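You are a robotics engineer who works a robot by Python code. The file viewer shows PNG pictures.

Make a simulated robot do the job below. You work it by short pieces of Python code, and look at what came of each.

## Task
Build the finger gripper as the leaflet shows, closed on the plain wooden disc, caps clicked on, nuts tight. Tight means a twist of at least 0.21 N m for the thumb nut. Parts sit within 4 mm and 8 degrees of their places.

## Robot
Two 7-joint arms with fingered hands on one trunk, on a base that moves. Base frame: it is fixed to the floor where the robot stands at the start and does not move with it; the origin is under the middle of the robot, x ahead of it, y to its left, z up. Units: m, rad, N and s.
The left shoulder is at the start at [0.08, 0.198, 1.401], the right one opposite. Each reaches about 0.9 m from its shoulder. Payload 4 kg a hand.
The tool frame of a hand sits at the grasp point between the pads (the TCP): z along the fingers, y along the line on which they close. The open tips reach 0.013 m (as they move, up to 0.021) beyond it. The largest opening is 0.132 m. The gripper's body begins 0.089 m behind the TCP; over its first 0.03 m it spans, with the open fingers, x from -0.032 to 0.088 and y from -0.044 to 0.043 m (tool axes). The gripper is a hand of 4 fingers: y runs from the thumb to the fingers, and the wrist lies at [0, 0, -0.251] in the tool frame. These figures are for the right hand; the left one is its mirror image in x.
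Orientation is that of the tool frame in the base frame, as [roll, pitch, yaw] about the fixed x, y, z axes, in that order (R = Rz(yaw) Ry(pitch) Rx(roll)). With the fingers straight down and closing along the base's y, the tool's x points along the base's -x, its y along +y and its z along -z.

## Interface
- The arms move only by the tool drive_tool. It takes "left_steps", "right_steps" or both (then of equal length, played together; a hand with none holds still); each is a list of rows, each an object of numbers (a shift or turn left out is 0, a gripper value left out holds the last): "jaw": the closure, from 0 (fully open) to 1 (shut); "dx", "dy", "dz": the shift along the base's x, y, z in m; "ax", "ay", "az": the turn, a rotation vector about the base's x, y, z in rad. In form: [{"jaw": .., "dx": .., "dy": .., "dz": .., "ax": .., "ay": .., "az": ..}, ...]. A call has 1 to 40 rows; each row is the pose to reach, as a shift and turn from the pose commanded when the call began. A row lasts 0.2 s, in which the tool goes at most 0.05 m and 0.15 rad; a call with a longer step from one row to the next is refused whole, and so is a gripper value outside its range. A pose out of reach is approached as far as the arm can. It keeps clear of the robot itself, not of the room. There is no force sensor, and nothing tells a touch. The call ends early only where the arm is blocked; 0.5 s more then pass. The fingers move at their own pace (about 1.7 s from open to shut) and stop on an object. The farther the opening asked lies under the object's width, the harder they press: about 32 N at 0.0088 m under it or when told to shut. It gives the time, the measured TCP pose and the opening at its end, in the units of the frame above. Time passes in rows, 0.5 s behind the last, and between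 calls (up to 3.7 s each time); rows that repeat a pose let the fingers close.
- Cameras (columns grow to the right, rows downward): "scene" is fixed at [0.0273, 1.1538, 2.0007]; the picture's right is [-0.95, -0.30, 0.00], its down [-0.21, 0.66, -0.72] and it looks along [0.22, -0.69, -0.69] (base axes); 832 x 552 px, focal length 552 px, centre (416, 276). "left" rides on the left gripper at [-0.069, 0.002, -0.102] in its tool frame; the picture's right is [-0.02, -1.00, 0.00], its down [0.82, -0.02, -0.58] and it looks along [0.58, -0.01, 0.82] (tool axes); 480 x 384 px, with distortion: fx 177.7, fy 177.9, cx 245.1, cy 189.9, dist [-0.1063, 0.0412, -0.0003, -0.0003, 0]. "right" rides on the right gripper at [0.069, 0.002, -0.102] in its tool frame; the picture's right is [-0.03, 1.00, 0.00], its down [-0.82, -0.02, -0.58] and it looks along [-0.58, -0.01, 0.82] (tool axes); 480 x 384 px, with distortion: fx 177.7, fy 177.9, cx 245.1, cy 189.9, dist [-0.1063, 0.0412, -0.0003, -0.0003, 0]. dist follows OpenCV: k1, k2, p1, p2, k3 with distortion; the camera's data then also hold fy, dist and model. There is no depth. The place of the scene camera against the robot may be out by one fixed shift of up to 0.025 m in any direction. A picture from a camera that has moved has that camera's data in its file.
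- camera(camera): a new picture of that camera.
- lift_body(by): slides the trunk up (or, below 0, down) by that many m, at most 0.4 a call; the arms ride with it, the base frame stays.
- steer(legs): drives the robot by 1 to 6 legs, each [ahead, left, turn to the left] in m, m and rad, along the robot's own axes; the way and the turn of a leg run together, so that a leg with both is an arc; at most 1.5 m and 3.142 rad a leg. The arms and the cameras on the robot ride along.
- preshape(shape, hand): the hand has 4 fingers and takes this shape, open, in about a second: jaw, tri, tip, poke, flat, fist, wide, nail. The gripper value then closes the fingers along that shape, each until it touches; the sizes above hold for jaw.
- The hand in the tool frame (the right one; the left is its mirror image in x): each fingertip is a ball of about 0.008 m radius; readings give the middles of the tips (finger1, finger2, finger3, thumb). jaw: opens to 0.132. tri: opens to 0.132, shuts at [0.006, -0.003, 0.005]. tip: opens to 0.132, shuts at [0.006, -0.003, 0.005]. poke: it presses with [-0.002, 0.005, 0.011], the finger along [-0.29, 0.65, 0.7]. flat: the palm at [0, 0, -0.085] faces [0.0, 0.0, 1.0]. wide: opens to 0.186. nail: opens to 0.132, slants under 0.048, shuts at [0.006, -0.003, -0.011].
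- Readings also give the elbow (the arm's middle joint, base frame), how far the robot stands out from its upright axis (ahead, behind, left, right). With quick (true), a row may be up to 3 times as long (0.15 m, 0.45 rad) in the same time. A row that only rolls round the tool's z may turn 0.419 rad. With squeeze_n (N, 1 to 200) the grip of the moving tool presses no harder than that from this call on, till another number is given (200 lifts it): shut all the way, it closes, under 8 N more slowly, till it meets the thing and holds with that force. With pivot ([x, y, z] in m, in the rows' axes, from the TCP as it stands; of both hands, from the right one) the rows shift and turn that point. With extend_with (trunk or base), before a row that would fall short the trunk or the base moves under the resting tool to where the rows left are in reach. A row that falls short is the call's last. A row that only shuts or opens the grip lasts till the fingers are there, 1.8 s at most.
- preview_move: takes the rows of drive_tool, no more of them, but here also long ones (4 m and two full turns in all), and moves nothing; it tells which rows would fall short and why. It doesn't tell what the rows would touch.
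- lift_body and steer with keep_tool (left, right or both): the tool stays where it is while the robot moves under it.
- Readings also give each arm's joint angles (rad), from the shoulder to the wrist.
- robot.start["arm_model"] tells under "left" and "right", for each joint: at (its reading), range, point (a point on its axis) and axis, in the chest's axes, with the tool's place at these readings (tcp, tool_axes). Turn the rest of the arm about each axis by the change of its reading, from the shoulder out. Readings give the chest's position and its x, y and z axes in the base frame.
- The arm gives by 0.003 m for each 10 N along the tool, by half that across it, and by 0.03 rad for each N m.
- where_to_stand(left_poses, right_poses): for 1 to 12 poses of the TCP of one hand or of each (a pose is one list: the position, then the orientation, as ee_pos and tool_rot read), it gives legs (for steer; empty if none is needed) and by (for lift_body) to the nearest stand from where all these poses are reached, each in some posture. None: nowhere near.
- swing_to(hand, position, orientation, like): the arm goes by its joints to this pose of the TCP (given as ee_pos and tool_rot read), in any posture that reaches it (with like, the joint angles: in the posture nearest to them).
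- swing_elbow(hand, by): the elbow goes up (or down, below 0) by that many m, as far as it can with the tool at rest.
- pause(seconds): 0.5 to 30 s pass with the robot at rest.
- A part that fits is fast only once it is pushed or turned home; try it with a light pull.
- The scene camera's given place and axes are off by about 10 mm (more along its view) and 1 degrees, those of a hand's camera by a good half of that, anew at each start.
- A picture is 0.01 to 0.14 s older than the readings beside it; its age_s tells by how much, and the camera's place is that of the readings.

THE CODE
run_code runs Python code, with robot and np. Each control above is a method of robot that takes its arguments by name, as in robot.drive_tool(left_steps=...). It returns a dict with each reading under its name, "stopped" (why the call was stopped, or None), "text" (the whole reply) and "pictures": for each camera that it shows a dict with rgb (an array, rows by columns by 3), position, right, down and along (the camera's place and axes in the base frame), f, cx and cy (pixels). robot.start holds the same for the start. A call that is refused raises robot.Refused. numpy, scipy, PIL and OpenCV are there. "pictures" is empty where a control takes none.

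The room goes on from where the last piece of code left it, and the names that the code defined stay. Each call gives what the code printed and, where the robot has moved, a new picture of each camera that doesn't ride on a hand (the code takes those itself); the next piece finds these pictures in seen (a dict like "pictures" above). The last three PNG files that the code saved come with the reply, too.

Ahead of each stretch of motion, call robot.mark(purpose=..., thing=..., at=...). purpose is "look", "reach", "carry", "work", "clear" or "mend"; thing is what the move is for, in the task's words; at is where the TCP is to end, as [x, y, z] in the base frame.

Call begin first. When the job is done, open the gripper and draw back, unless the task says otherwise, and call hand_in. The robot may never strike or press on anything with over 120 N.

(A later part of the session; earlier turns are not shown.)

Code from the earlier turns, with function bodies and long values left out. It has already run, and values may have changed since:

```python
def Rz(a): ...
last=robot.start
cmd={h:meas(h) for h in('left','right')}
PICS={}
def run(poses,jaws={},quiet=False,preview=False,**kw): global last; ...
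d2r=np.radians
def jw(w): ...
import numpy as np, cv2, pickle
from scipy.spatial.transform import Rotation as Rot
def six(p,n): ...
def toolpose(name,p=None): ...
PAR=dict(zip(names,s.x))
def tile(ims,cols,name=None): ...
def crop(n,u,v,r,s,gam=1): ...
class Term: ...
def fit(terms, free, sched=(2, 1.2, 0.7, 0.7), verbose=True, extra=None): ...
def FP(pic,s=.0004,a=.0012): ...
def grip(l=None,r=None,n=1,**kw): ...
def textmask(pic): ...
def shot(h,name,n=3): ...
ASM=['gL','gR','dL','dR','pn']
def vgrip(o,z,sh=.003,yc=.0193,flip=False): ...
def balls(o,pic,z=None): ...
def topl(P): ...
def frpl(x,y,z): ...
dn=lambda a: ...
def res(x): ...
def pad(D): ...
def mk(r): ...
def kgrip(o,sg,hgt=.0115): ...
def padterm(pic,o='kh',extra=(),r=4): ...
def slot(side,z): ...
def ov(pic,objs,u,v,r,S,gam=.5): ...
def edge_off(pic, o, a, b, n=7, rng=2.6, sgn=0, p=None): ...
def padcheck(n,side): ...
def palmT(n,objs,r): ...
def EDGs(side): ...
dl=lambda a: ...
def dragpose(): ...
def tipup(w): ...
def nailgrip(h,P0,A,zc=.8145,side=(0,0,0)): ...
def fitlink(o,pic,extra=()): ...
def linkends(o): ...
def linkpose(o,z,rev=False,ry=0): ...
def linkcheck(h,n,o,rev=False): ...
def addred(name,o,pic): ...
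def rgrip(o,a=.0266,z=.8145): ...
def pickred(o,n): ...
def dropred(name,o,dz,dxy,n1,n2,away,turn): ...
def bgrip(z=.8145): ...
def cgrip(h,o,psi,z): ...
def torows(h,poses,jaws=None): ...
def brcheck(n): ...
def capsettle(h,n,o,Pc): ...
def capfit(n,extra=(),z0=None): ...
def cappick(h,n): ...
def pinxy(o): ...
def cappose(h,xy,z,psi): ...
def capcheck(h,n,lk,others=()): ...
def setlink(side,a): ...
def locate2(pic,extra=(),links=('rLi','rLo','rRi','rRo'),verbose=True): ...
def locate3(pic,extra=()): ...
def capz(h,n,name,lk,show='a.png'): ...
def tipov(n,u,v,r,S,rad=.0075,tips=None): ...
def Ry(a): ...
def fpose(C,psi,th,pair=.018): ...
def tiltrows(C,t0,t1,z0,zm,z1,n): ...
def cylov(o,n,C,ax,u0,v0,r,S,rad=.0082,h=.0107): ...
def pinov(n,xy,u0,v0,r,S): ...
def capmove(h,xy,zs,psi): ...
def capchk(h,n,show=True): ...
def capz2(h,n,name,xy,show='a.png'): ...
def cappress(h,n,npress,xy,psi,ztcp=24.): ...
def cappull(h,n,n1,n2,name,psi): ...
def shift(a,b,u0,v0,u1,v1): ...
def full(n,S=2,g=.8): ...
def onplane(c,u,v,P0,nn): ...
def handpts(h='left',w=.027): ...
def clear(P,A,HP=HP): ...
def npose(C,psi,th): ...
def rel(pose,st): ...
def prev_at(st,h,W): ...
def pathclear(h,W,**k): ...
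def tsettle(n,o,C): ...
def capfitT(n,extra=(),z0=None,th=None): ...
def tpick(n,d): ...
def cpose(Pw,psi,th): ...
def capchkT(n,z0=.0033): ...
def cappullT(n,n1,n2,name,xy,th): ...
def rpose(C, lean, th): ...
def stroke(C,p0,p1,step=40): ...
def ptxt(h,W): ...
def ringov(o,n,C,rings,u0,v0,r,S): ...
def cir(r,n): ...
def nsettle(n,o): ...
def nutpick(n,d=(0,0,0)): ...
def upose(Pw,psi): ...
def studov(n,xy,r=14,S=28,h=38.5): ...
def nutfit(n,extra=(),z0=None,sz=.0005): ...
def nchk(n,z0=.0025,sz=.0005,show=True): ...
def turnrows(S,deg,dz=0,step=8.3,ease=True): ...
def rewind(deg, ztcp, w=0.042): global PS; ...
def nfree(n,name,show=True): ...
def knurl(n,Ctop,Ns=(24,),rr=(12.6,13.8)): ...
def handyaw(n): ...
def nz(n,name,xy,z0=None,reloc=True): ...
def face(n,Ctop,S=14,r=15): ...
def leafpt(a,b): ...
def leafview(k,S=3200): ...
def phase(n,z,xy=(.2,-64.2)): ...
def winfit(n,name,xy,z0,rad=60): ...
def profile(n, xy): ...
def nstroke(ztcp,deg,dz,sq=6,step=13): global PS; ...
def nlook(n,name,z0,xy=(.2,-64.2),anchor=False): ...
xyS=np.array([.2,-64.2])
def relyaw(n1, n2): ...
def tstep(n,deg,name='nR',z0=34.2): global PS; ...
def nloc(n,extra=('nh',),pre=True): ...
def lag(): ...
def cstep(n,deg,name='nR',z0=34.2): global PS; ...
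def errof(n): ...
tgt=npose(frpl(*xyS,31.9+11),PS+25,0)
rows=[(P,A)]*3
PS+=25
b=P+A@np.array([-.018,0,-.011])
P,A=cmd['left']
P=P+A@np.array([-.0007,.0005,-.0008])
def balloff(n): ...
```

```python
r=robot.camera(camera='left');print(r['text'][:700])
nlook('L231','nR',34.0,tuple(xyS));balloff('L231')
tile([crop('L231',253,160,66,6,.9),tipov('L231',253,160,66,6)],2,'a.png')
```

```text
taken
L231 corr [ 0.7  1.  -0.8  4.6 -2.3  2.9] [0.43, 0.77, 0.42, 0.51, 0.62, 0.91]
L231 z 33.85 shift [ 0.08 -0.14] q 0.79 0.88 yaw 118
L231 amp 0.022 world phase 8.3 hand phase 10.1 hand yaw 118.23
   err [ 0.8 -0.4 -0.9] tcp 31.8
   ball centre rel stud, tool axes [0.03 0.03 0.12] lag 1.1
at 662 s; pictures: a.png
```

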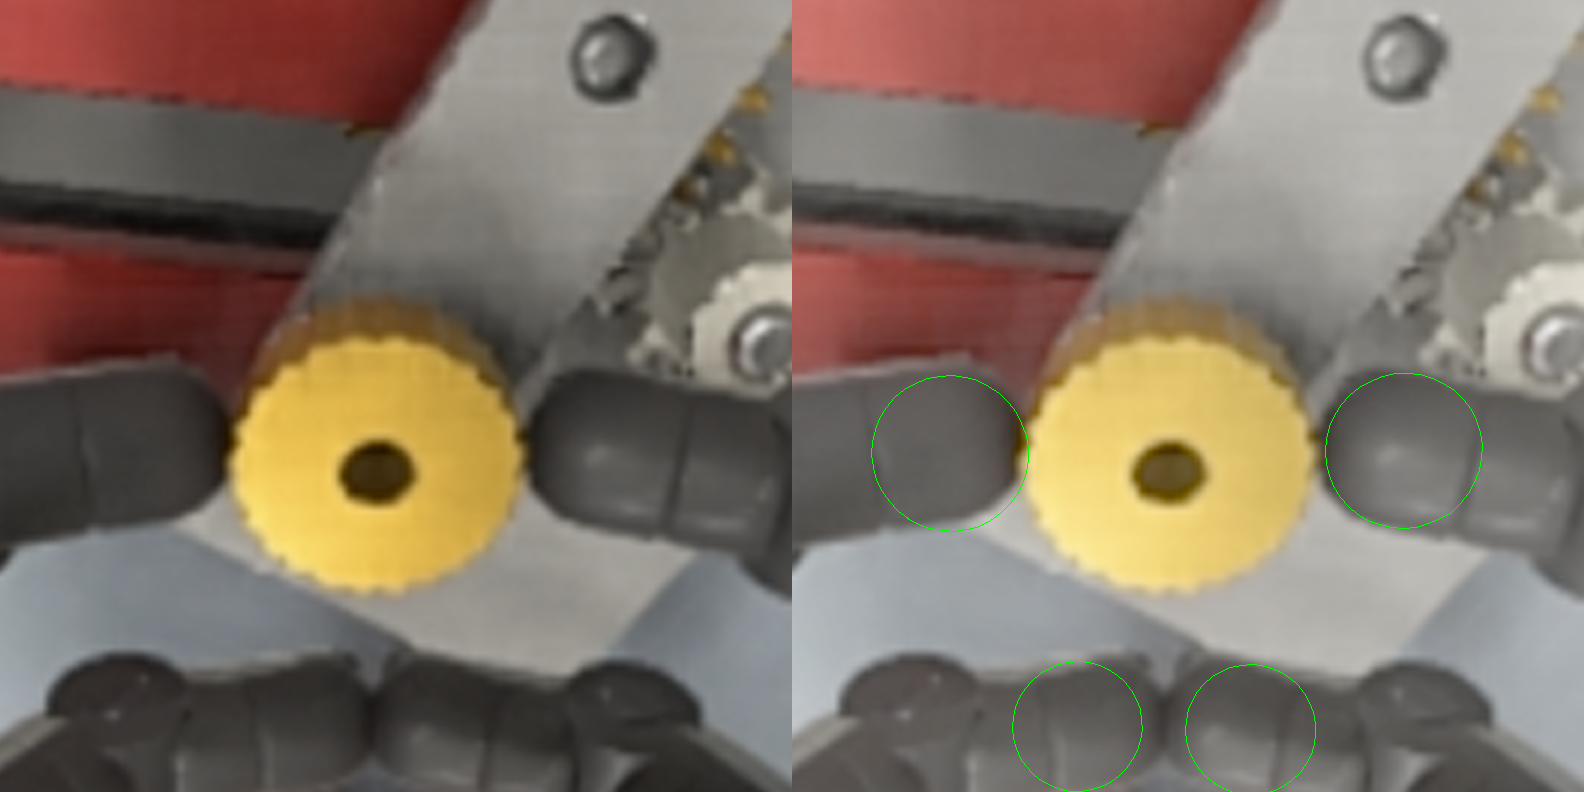

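```python
grip(l=1.,n=4,quiet=True,squeeze_n=200)
print(last['time_s'],last['left_fingertips'],last['left_width'],last['stopped'])
nlook('L232','nR',34.0,tuple(xyS));balloff('L232')
tile([crop('L232',253,160,66,6,.9),tipov('L232',253,160,66,6)],2,'a.png')
```

```text
663.4 [[-0.0174, 0.0191, -0.0113], [0.0181, 0.0039, -0.0121], [0.0185, -0.0051, -0.0118], [-0.0204, -0.0175, -0.0117]] 0.0145 None
L232 corr [ 0.1  1.6  0.4  2.2 -1.8  1.1] [0.42, 0.76, 0.31, 0.48, 0.59, 0.92]
L232 z 34.14 shift [ 0.14 -0.22] q 0.80 0.89 yaw 118
L232 amp 0.022 world phase 8.6 hand phase 10.5 hand yaw 118.07
   err [ 0.8  0.8 -1.9] tcp 30.8
   ball centre rel stud, tool axes [-1.01 -0.52  1.22] lag 0.1
at 663 s; pictures: scene, a.png
```

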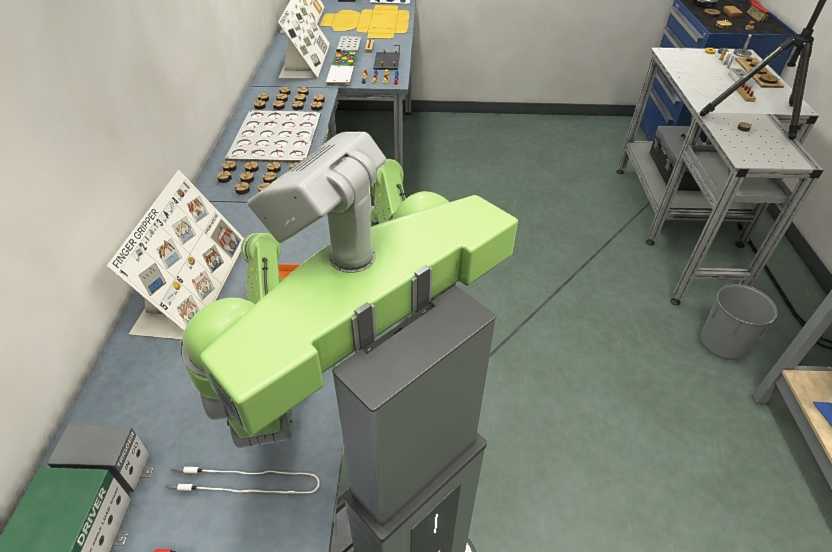

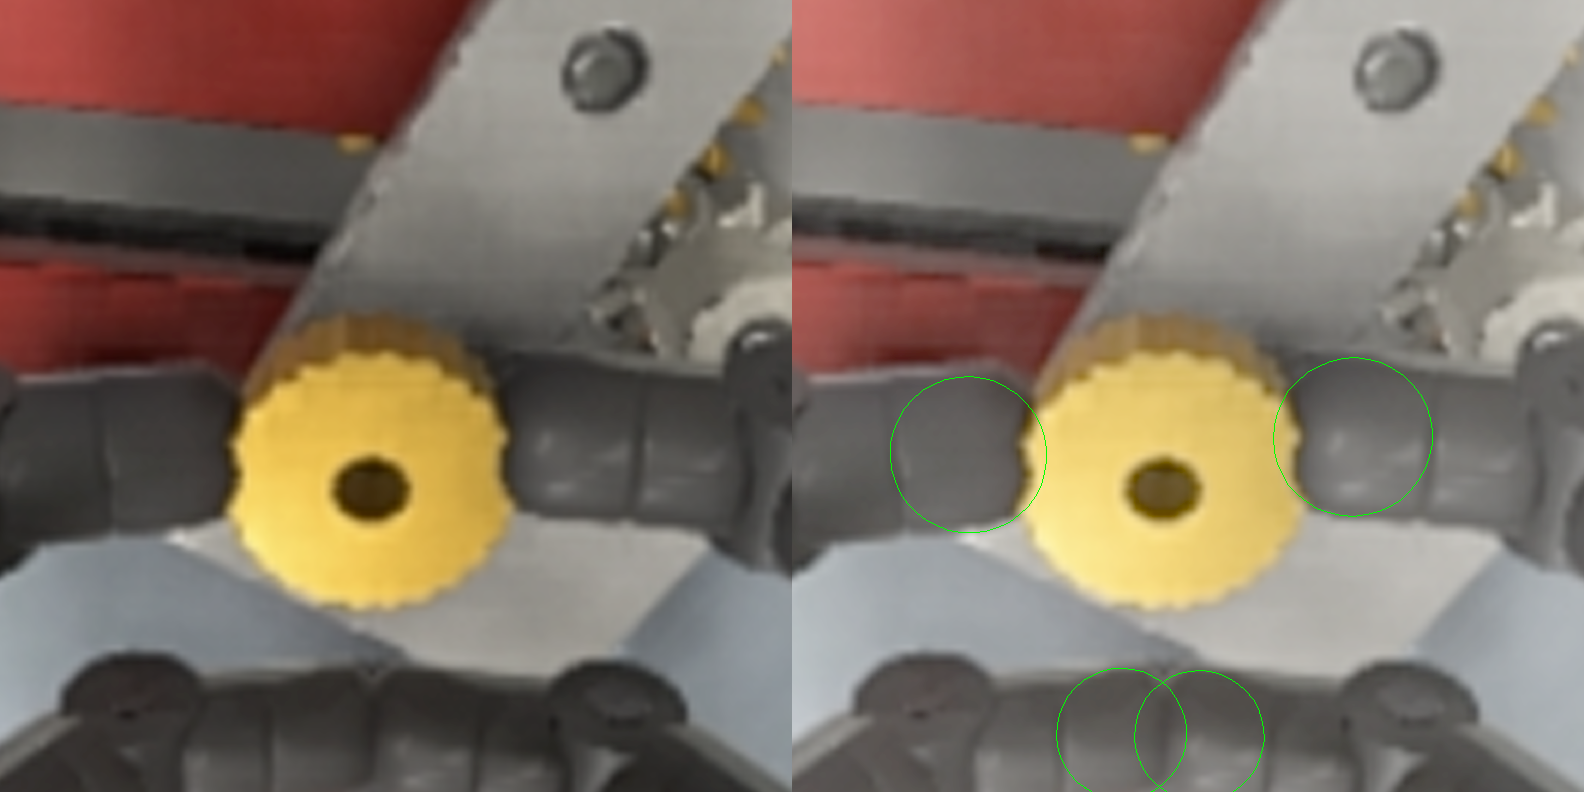

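```python
def tst(n,deg,name='nR',z0=34.0,dx=0):
    global PS
    S=frpl(*xyS,0);S[2]=0
    rows=turnrows(S,-deg,step=5.1);rows=[(P+A@np.array([dx*1e-3*(i+1)/len(rows),0,0]),A) for i,(P,A) in enumerate(rows)]
    run({'left':rows},quiet=True);PS-=deg
    nlook(n,name,z0,tuple(xyS));e2=Rot.from_matrix(toolpose(n)[1]@cmd['left'][1].T).as_rotvec()[2]
    print('   lag picture %.1f'%(e2*1e3),last['left_fingertips'],last['stopped'],'q7',last['left_joint angles'][6]);balloff(n)
    tile([crop(n,253,160,66,6,.9),tipov(n,253,160,66,6)],2,'a.png')
tst('L233',10,dx=1.)
```

```text
L233 corr [ 0.7  0.5 -0.3  0.9 -3.6 11.5] [0.29, 0.68, 0.33, 0.68, 0.44, 0.12]
L233 z 34.14 shift [ 0.13 -0.04] q 0.84 0.91 yaw 109
L233 amp 0.015 world phase 7.9 hand phase 3.7 hand yaw 109.21
   err [ 1.2  2.1 -1.9] tcp 30.8
   lag picture 21.1 [[-0.0174, 0.0191, -0.0113], [0.0181, 0.0039, -0.0121], [0.0185, -0.0051, -0.0118], [-0.0209, -0.0173, -0.0126]] None q7 -0.827
   ball centre rel stud, tool axes [-1.21 -0.91  1.18] lag 9.6
at 664 s; pictures: scene, a.png
```

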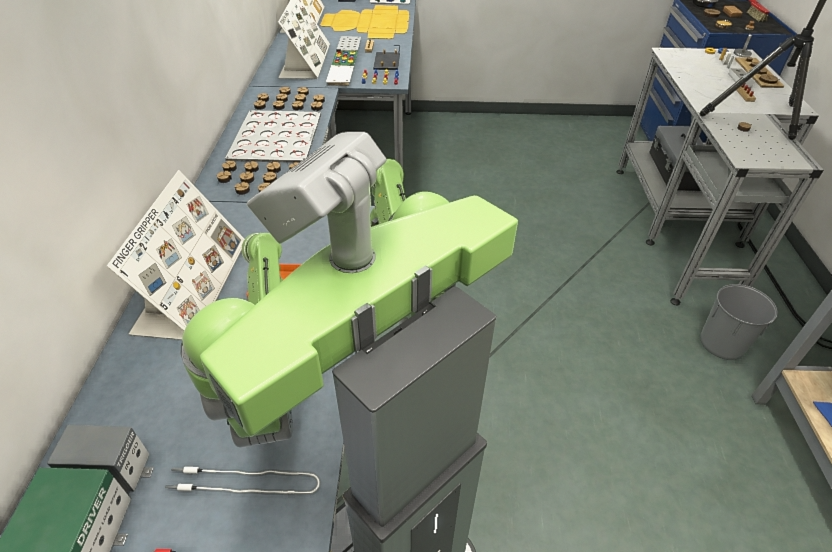

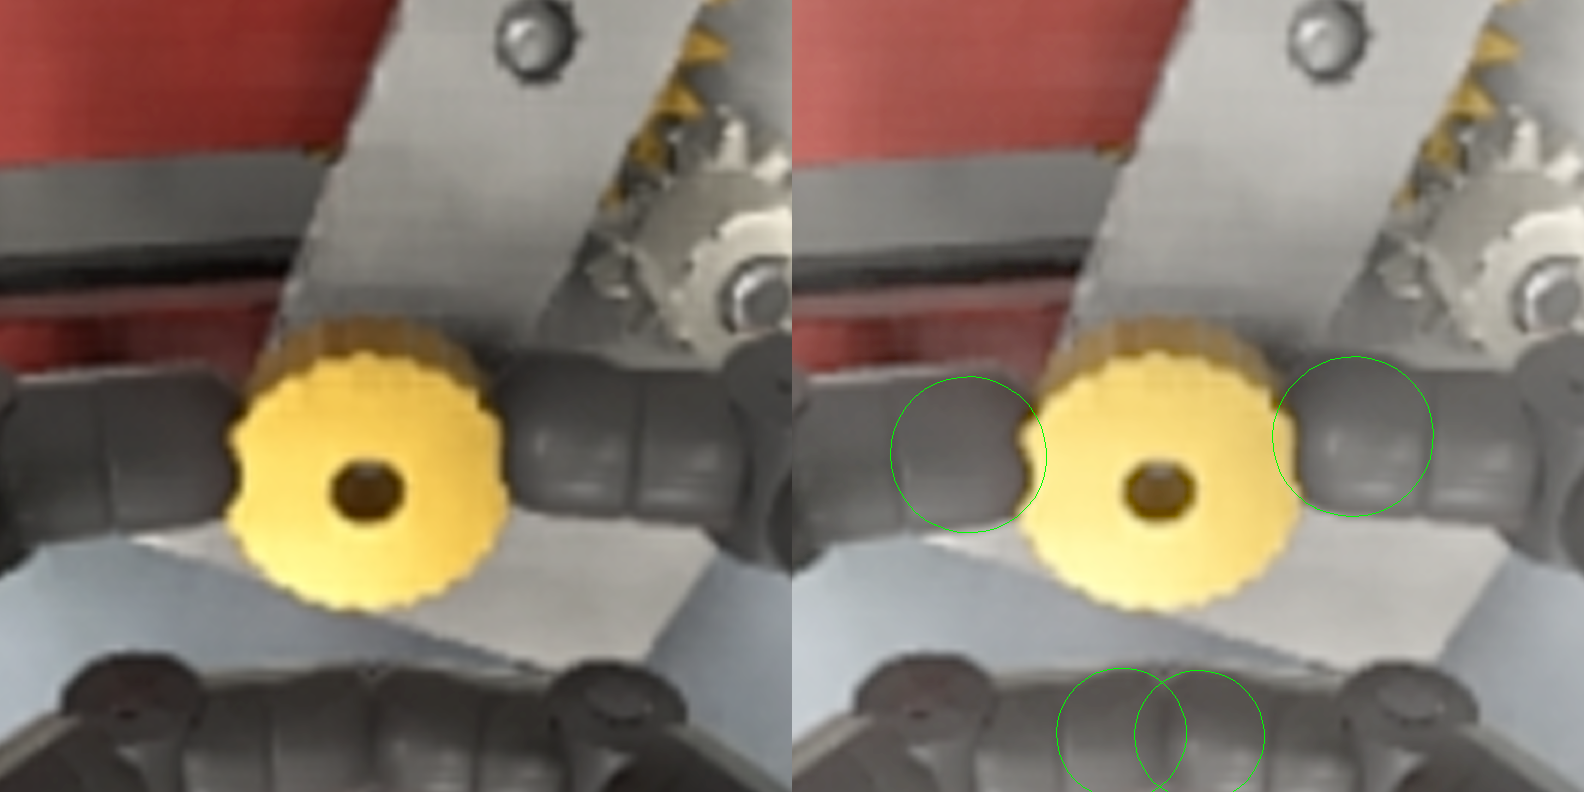

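```python
tile([ov('L232',['pl']+ASM,240,120,120,4,.9),ov('L233',['pl']+ASM,240,120,120,4,.9)],2,'a.png')
tile([full('L232'),full('L233')],2,'b.png')
print(ASM)
```

```text
['gL', 'gR', 'dR', 'pn', 'fR', 'disc', 'rRo', 'rRi', 'rLi', 'rLo', 'br', 'cRi', 'cRo', 'nR']
at 664 s; pictures: a.png, b.png
```

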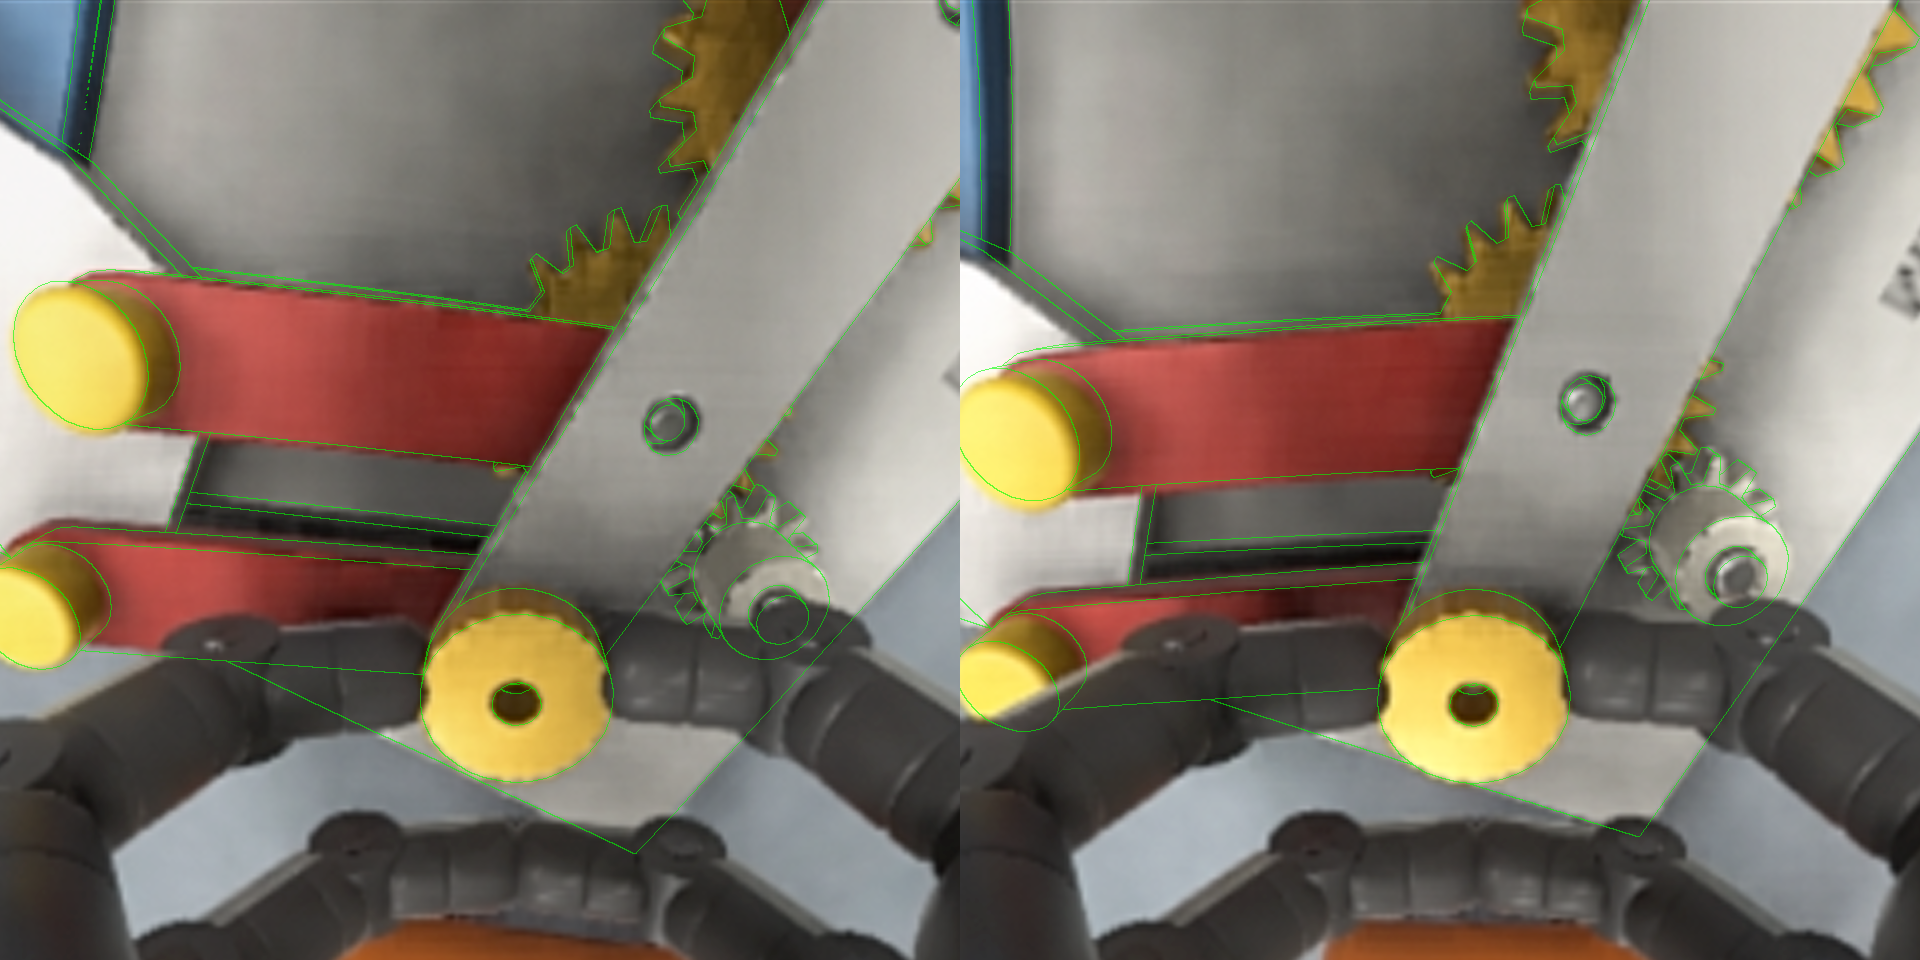

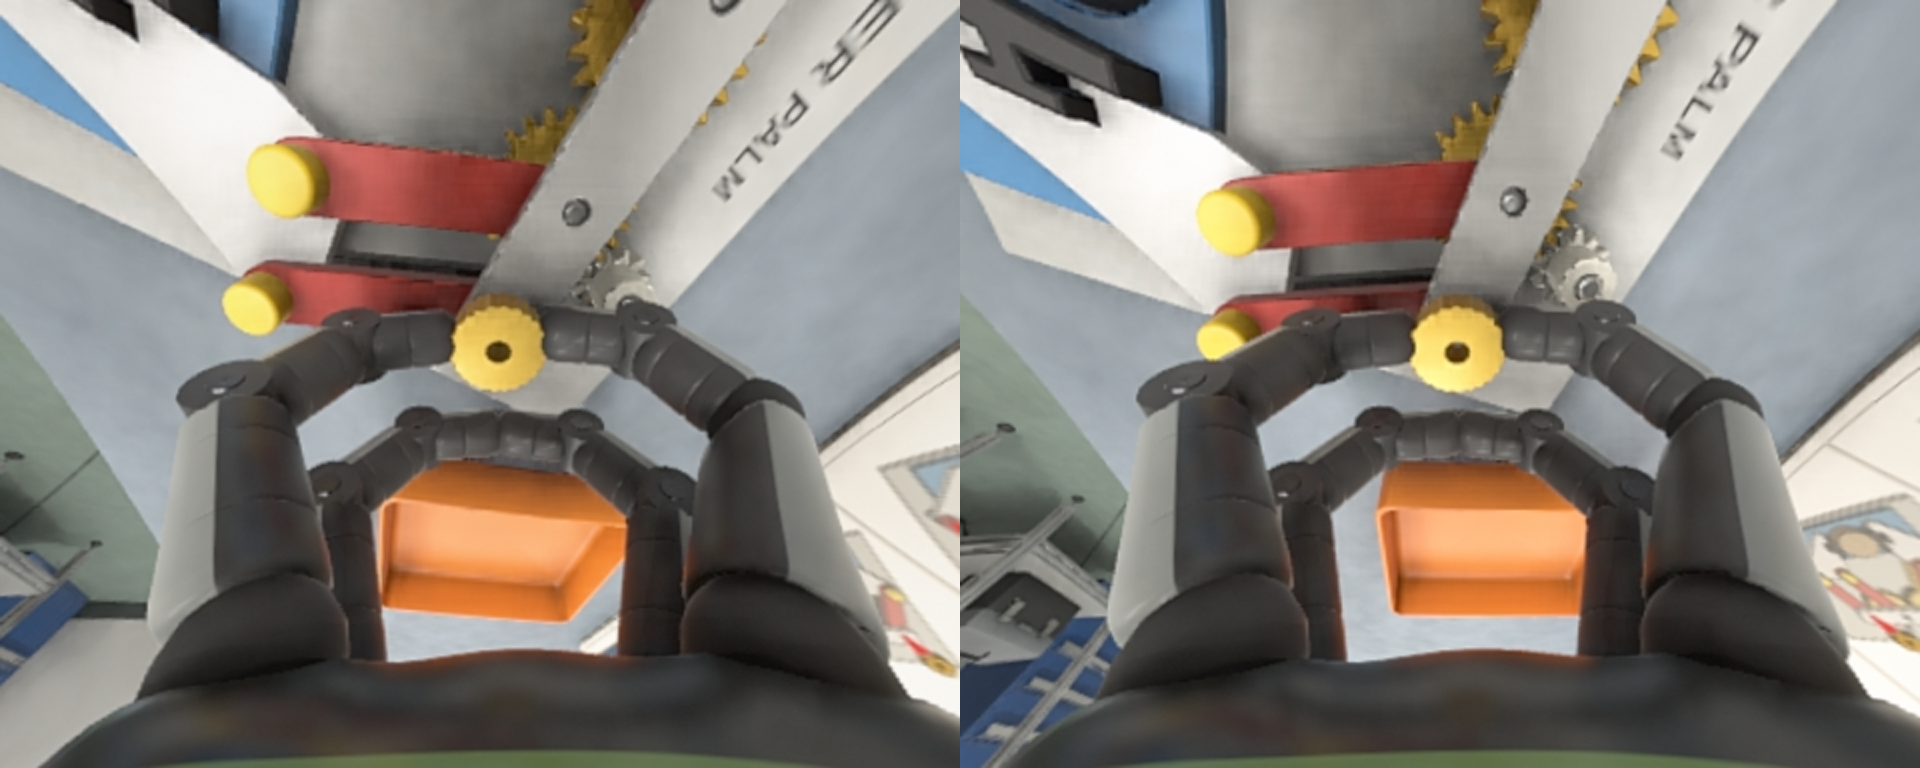

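```python
def refit(n,name='nR',foc=('pl:palm','rRi','rRo','gR','gL','pn'),z=34.1):
    objs=['pl']+ASM;T=[]
    for o in foc:
        try:
            t=Term(n,objs,focus=o,r=4,dil=5,SS=3,sd=.1,**({'excl':[textmask(n)]} if o=='pl:palm' else {}))
            if t.m.sum()>300:T.append(t)
        except Exception as e: print(o,e)
    for k in 'x y z rx ry rz'.split(): PAR[n+'.'+k]=0
    fit(T,FP(n,.0015,.0015),sched=(3,2.5,2,1.5,1.2,.7,.7),verbose=0);e=six(PAR,n);print(n,'corr',np.round(e*1e3,1),[round(float(t.q),2) for t in T])
    winfit(n,name,tuple(xyS),z);phase(n,PAR[name+'.z']*1e3,tuple(xyS))
    print('   lag picture %.1f'%(Rot.from_matrix(toolpose(n)[1]@PICS[n]['cmd'][1].T).as_rotvec()[2]*1e3))
for n in('L231','L232','L233'): refit(n)
tile([ov('L232',['pl']+ASM,240,120,120,4,.9),ov('L233',['pl']+ASM,240,120,120,4,.9)],2,'a.png')
```

```text
L231 corr [ 0.8  1.  -1.1  3.3 -1.8  1.8] [0.46, 0.69, 0.49, 0.67, 0.69, 0.43]
L231 z 33.82 shift [ 0.05 -0.29] q 0.79 0.88 yaw 118
L231 amp 0.022 world phase 8.3 hand phase 10.2 hand yaw 118.17
   lag picture 2.9
L232 corr [ 0.2  1.6 -0.   0.9 -0.4 -1. ] [0.46, 0.65, 0.48, 0.62, 0.65, 0.32]
L232 z 33.93 shift [ 0.14 -0.35] q 0.81 0.89 yaw 118
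L232 amp 0.022 world phase 8.5 hand phase 10.5 hand yaw 117.95
   lag picture -0.9
L233 corr [ 0.4  0.6 -0.6  2.7  0.1  0.3] [0.39, 0.66, 0.54, 0.65, 0.72, 0.37]
L233 z 34.02 shift [ 0.14 -0.22] q 0.84 0.91 yaw 109
L233 amp 0.015 world phase 7.3 hand phase 3.7 hand yaw 108.57
   lag picture 10.0
at 664 s; pictures: a.png
```

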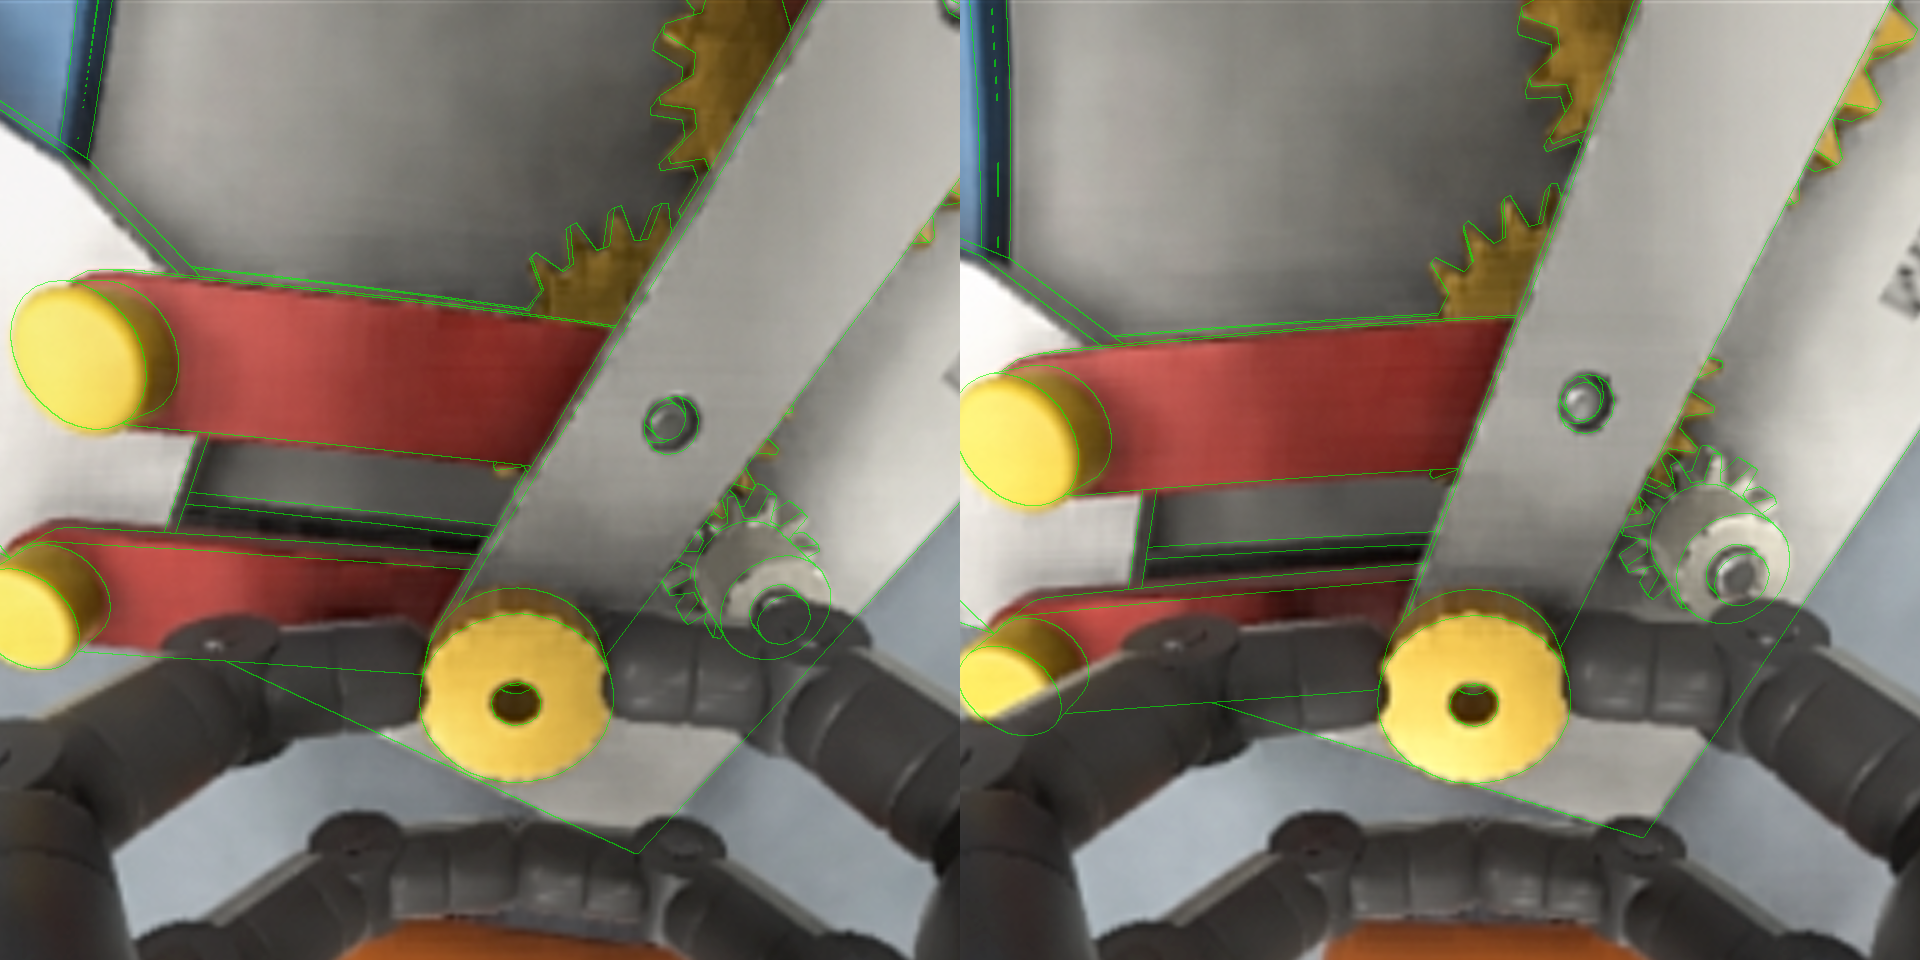

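```python
def tst(n,deg,name='nR',z0=34.0,dx=0,foc=('pl:palm','rRi','rRo','gR','gL','pn')):
    global PS
    S=frpl(*xyS,0);S[2]=0
    rows=turnrows(S,-deg,step=5.1);rows=[(P+A@np.array([dx*1e-3*(i+1)/len(rows),0,0]),A) for i,(P,A) in enumerate(rows)]
    run({'left':rows},quiet=True);PS-=deg
    shot('left',n);refit(n,name,foc,z0)
    print('  ',last['left_fingertips'],last['stopped'],'q7',last['left_joint angles'][6]);balloff(n)
    tile([crop(n,253,160,66,6,.9),ov(n,['pl']+ASM,240,120,120,3,.9)],2,'a.png')
tst('L234',14,dx=.3)
```

```text
L234 corr [-0.1 -0.4 -0.9  4.  -3.1 -1. ] [0.46, 0.69, 0.79, 0.7, 0.69, 0.57]
L234 z 34.13 shift [ 0.19 -0.15] q 0.77 0.89 yaw 94
L234 amp 0.021 world phase 1.7 hand phase 12.5 hand yaw 94.17
   lag picture 3.0
   [[-0.0182, 0.0194, -0.0111], [0.0181, 0.0039, -0.0121], [0.0185, -0.0051, -0.0118], [-0.0175, -0.0157, -0.0109]] None q7 -1.054
   ball centre rel stud, tool axes [ 0.78 -1.18  0.18] lag 4.0
at 665 s; pictures: scene, a.png
```

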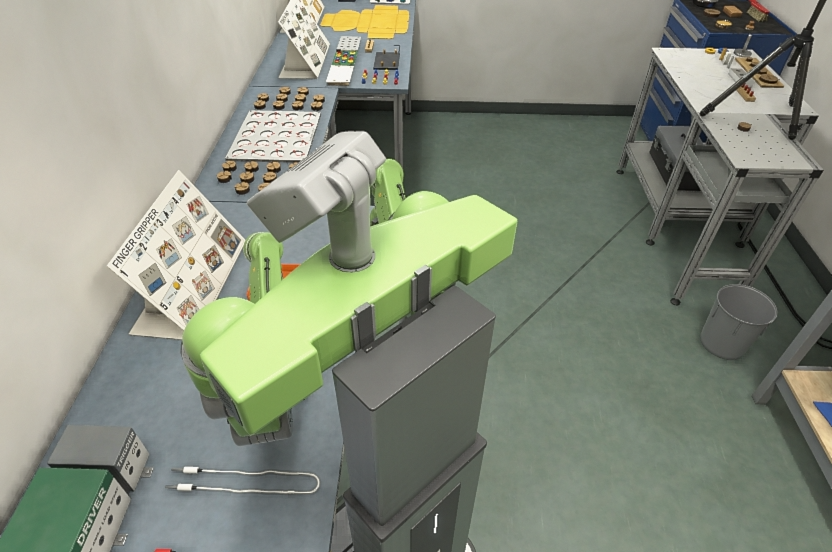

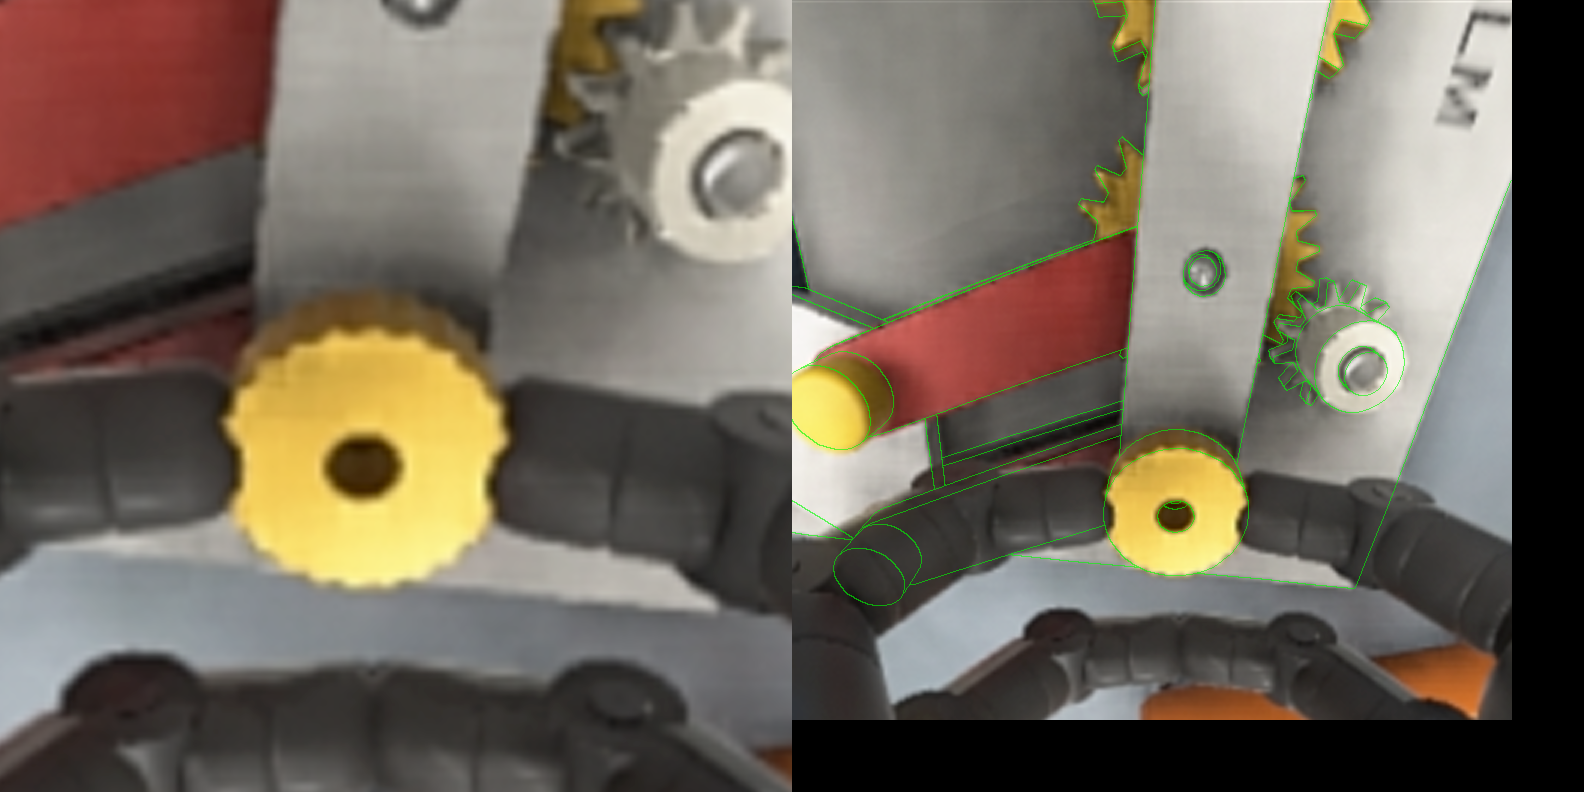

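```python
tst('L235',6,dx=0)
```

```text
L235 corr [-0.7  0.6 -1.3  4.  -2.2  0.9] [0.46, 0.68, 0.78, 0.66, 0.65, 0.52]
L235 z 33.86 shift [0.12 0.01] q 0.76 0.88 yaw 88
L235 amp 0.019 world phase 0.2 hand phase 1.9 hand yaw 88.26
   lag picture 4.6
   [[-0.0182, 0.0194, -0.0111], [0.0181, 0.0039, -0.0121], [0.0185, -0.0051, -0.0118], [-0.0203, -0.0151, -0.0125]] None q7 -1.148
   ball centre rel stud, tool axes [ 1.42 -1.04  0.74] lag 3.7
at 666 s; pictures: scene, a.png
```

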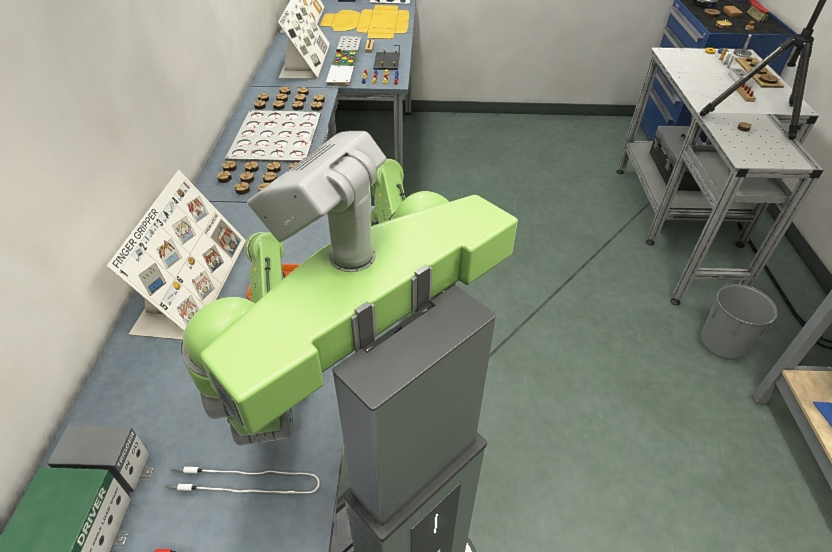

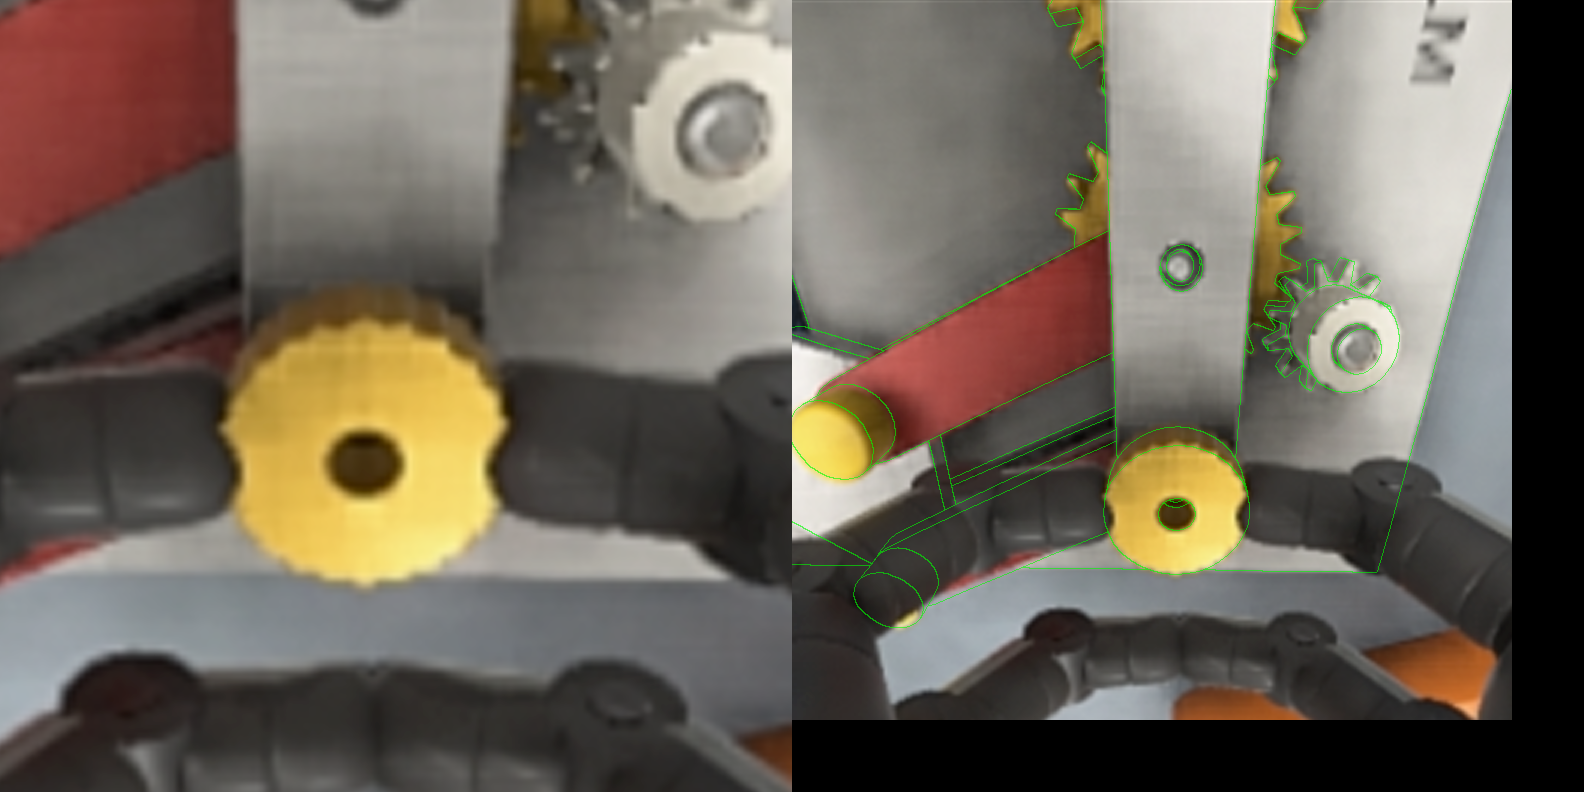

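```python
tst('L236',10,dx=-.5)
```

```text
L236 corr [ 0.2  0.2 -0.  -0.2 -4.4  4.9] [0.41, 0.65, 0.72, 0.66, 0.61, 0.58]
L236 z 33.97 shift [0.03 0.04] q 0.71 0.87 yaw 79
L236 amp 0.017 world phase 8.5 hand phase 4.9 hand yaw 78.58
   lag picture 10.2
   [[-0.0182, 0.0194, -0.0111], [0.0181, 0.0039, -0.0121], [0.0185, -0.0051, -0.0118], [-0.0203, -0.0151, -0.0125]] None q7 -1.299
   ball centre rel stud, tool axes [ 0.4  -0.81  0.4 ] lag 5.2
at 667 s; pictures: scene, a.png
```

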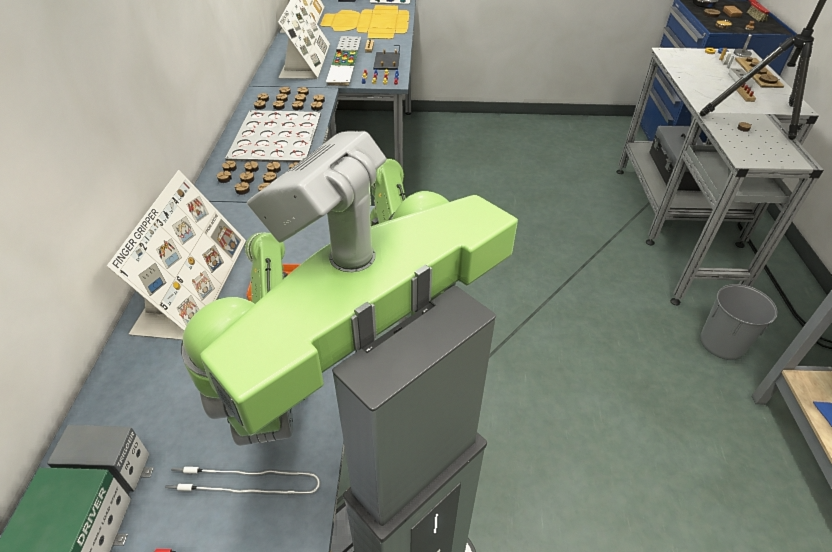

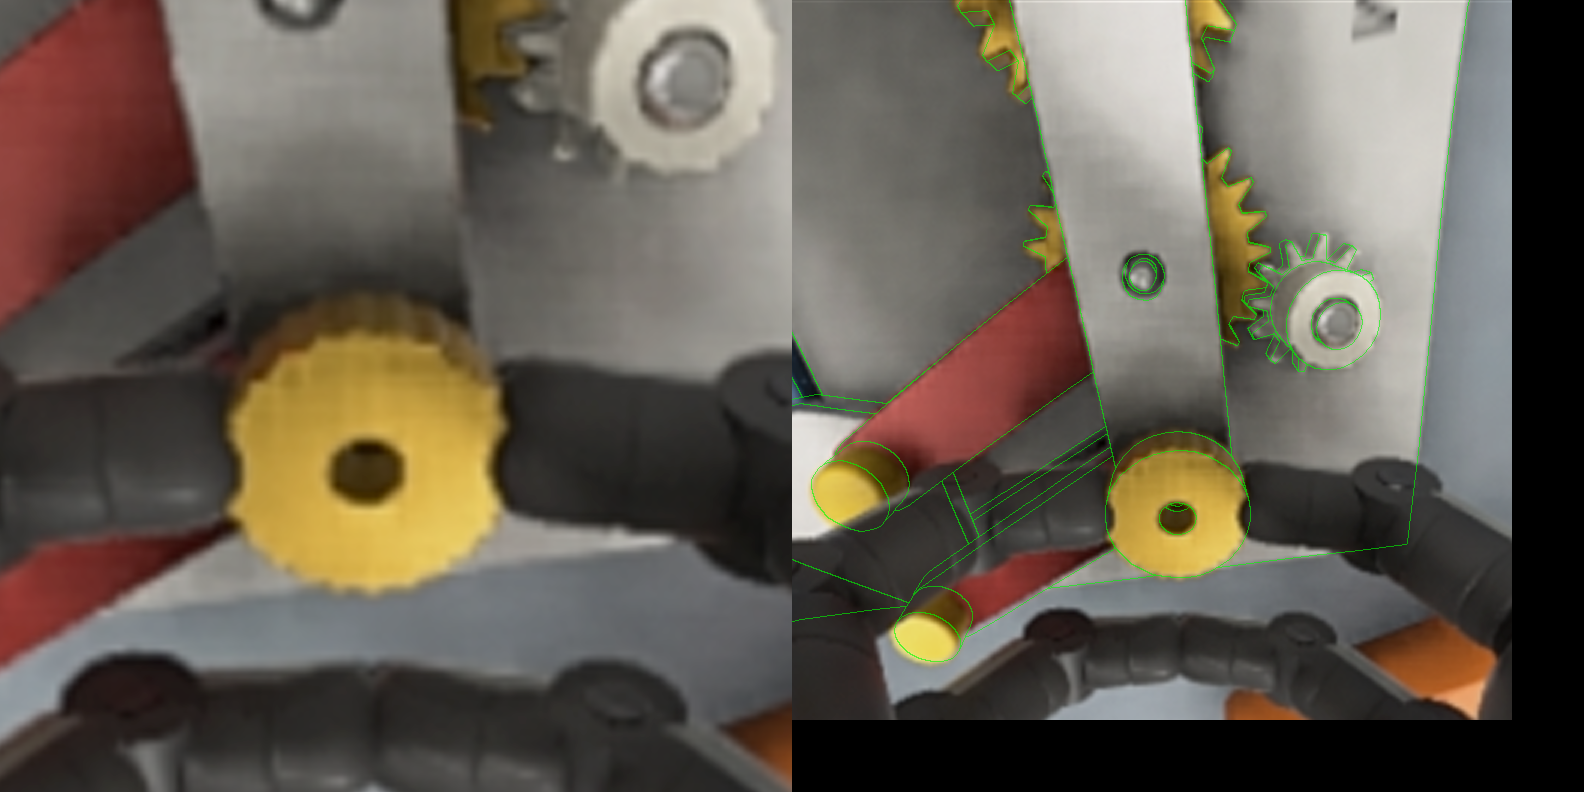

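```python
tst('L237',12,dx=0)
```

```text
L237 corr [ 0.6  0.9 -0.9  0.  -4.2  7.6] [0.42, 0.63, 0.56, 0.58, 0.68, 0.61]
L237 z 34.16 shift [ 0.05 -0.03] q 0.68 0.73 yaw 67
L237 amp 0.014 world phase 0.9 hand phase 8.9 hand yaw 66.99
   lag picture 17.2
   [[-0.0182, 0.0194, -0.0111], [0.0181, 0.0039, -0.0121], [0.0185, -0.0051, -0.0118], [-0.0195, -0.0157, -0.0108]] None q7 -1.484
   ball centre rel stud, tool axes [ 0.45 -0.81  0.43] lag 9.7
at 668 s; pictures: scene, a.png
```

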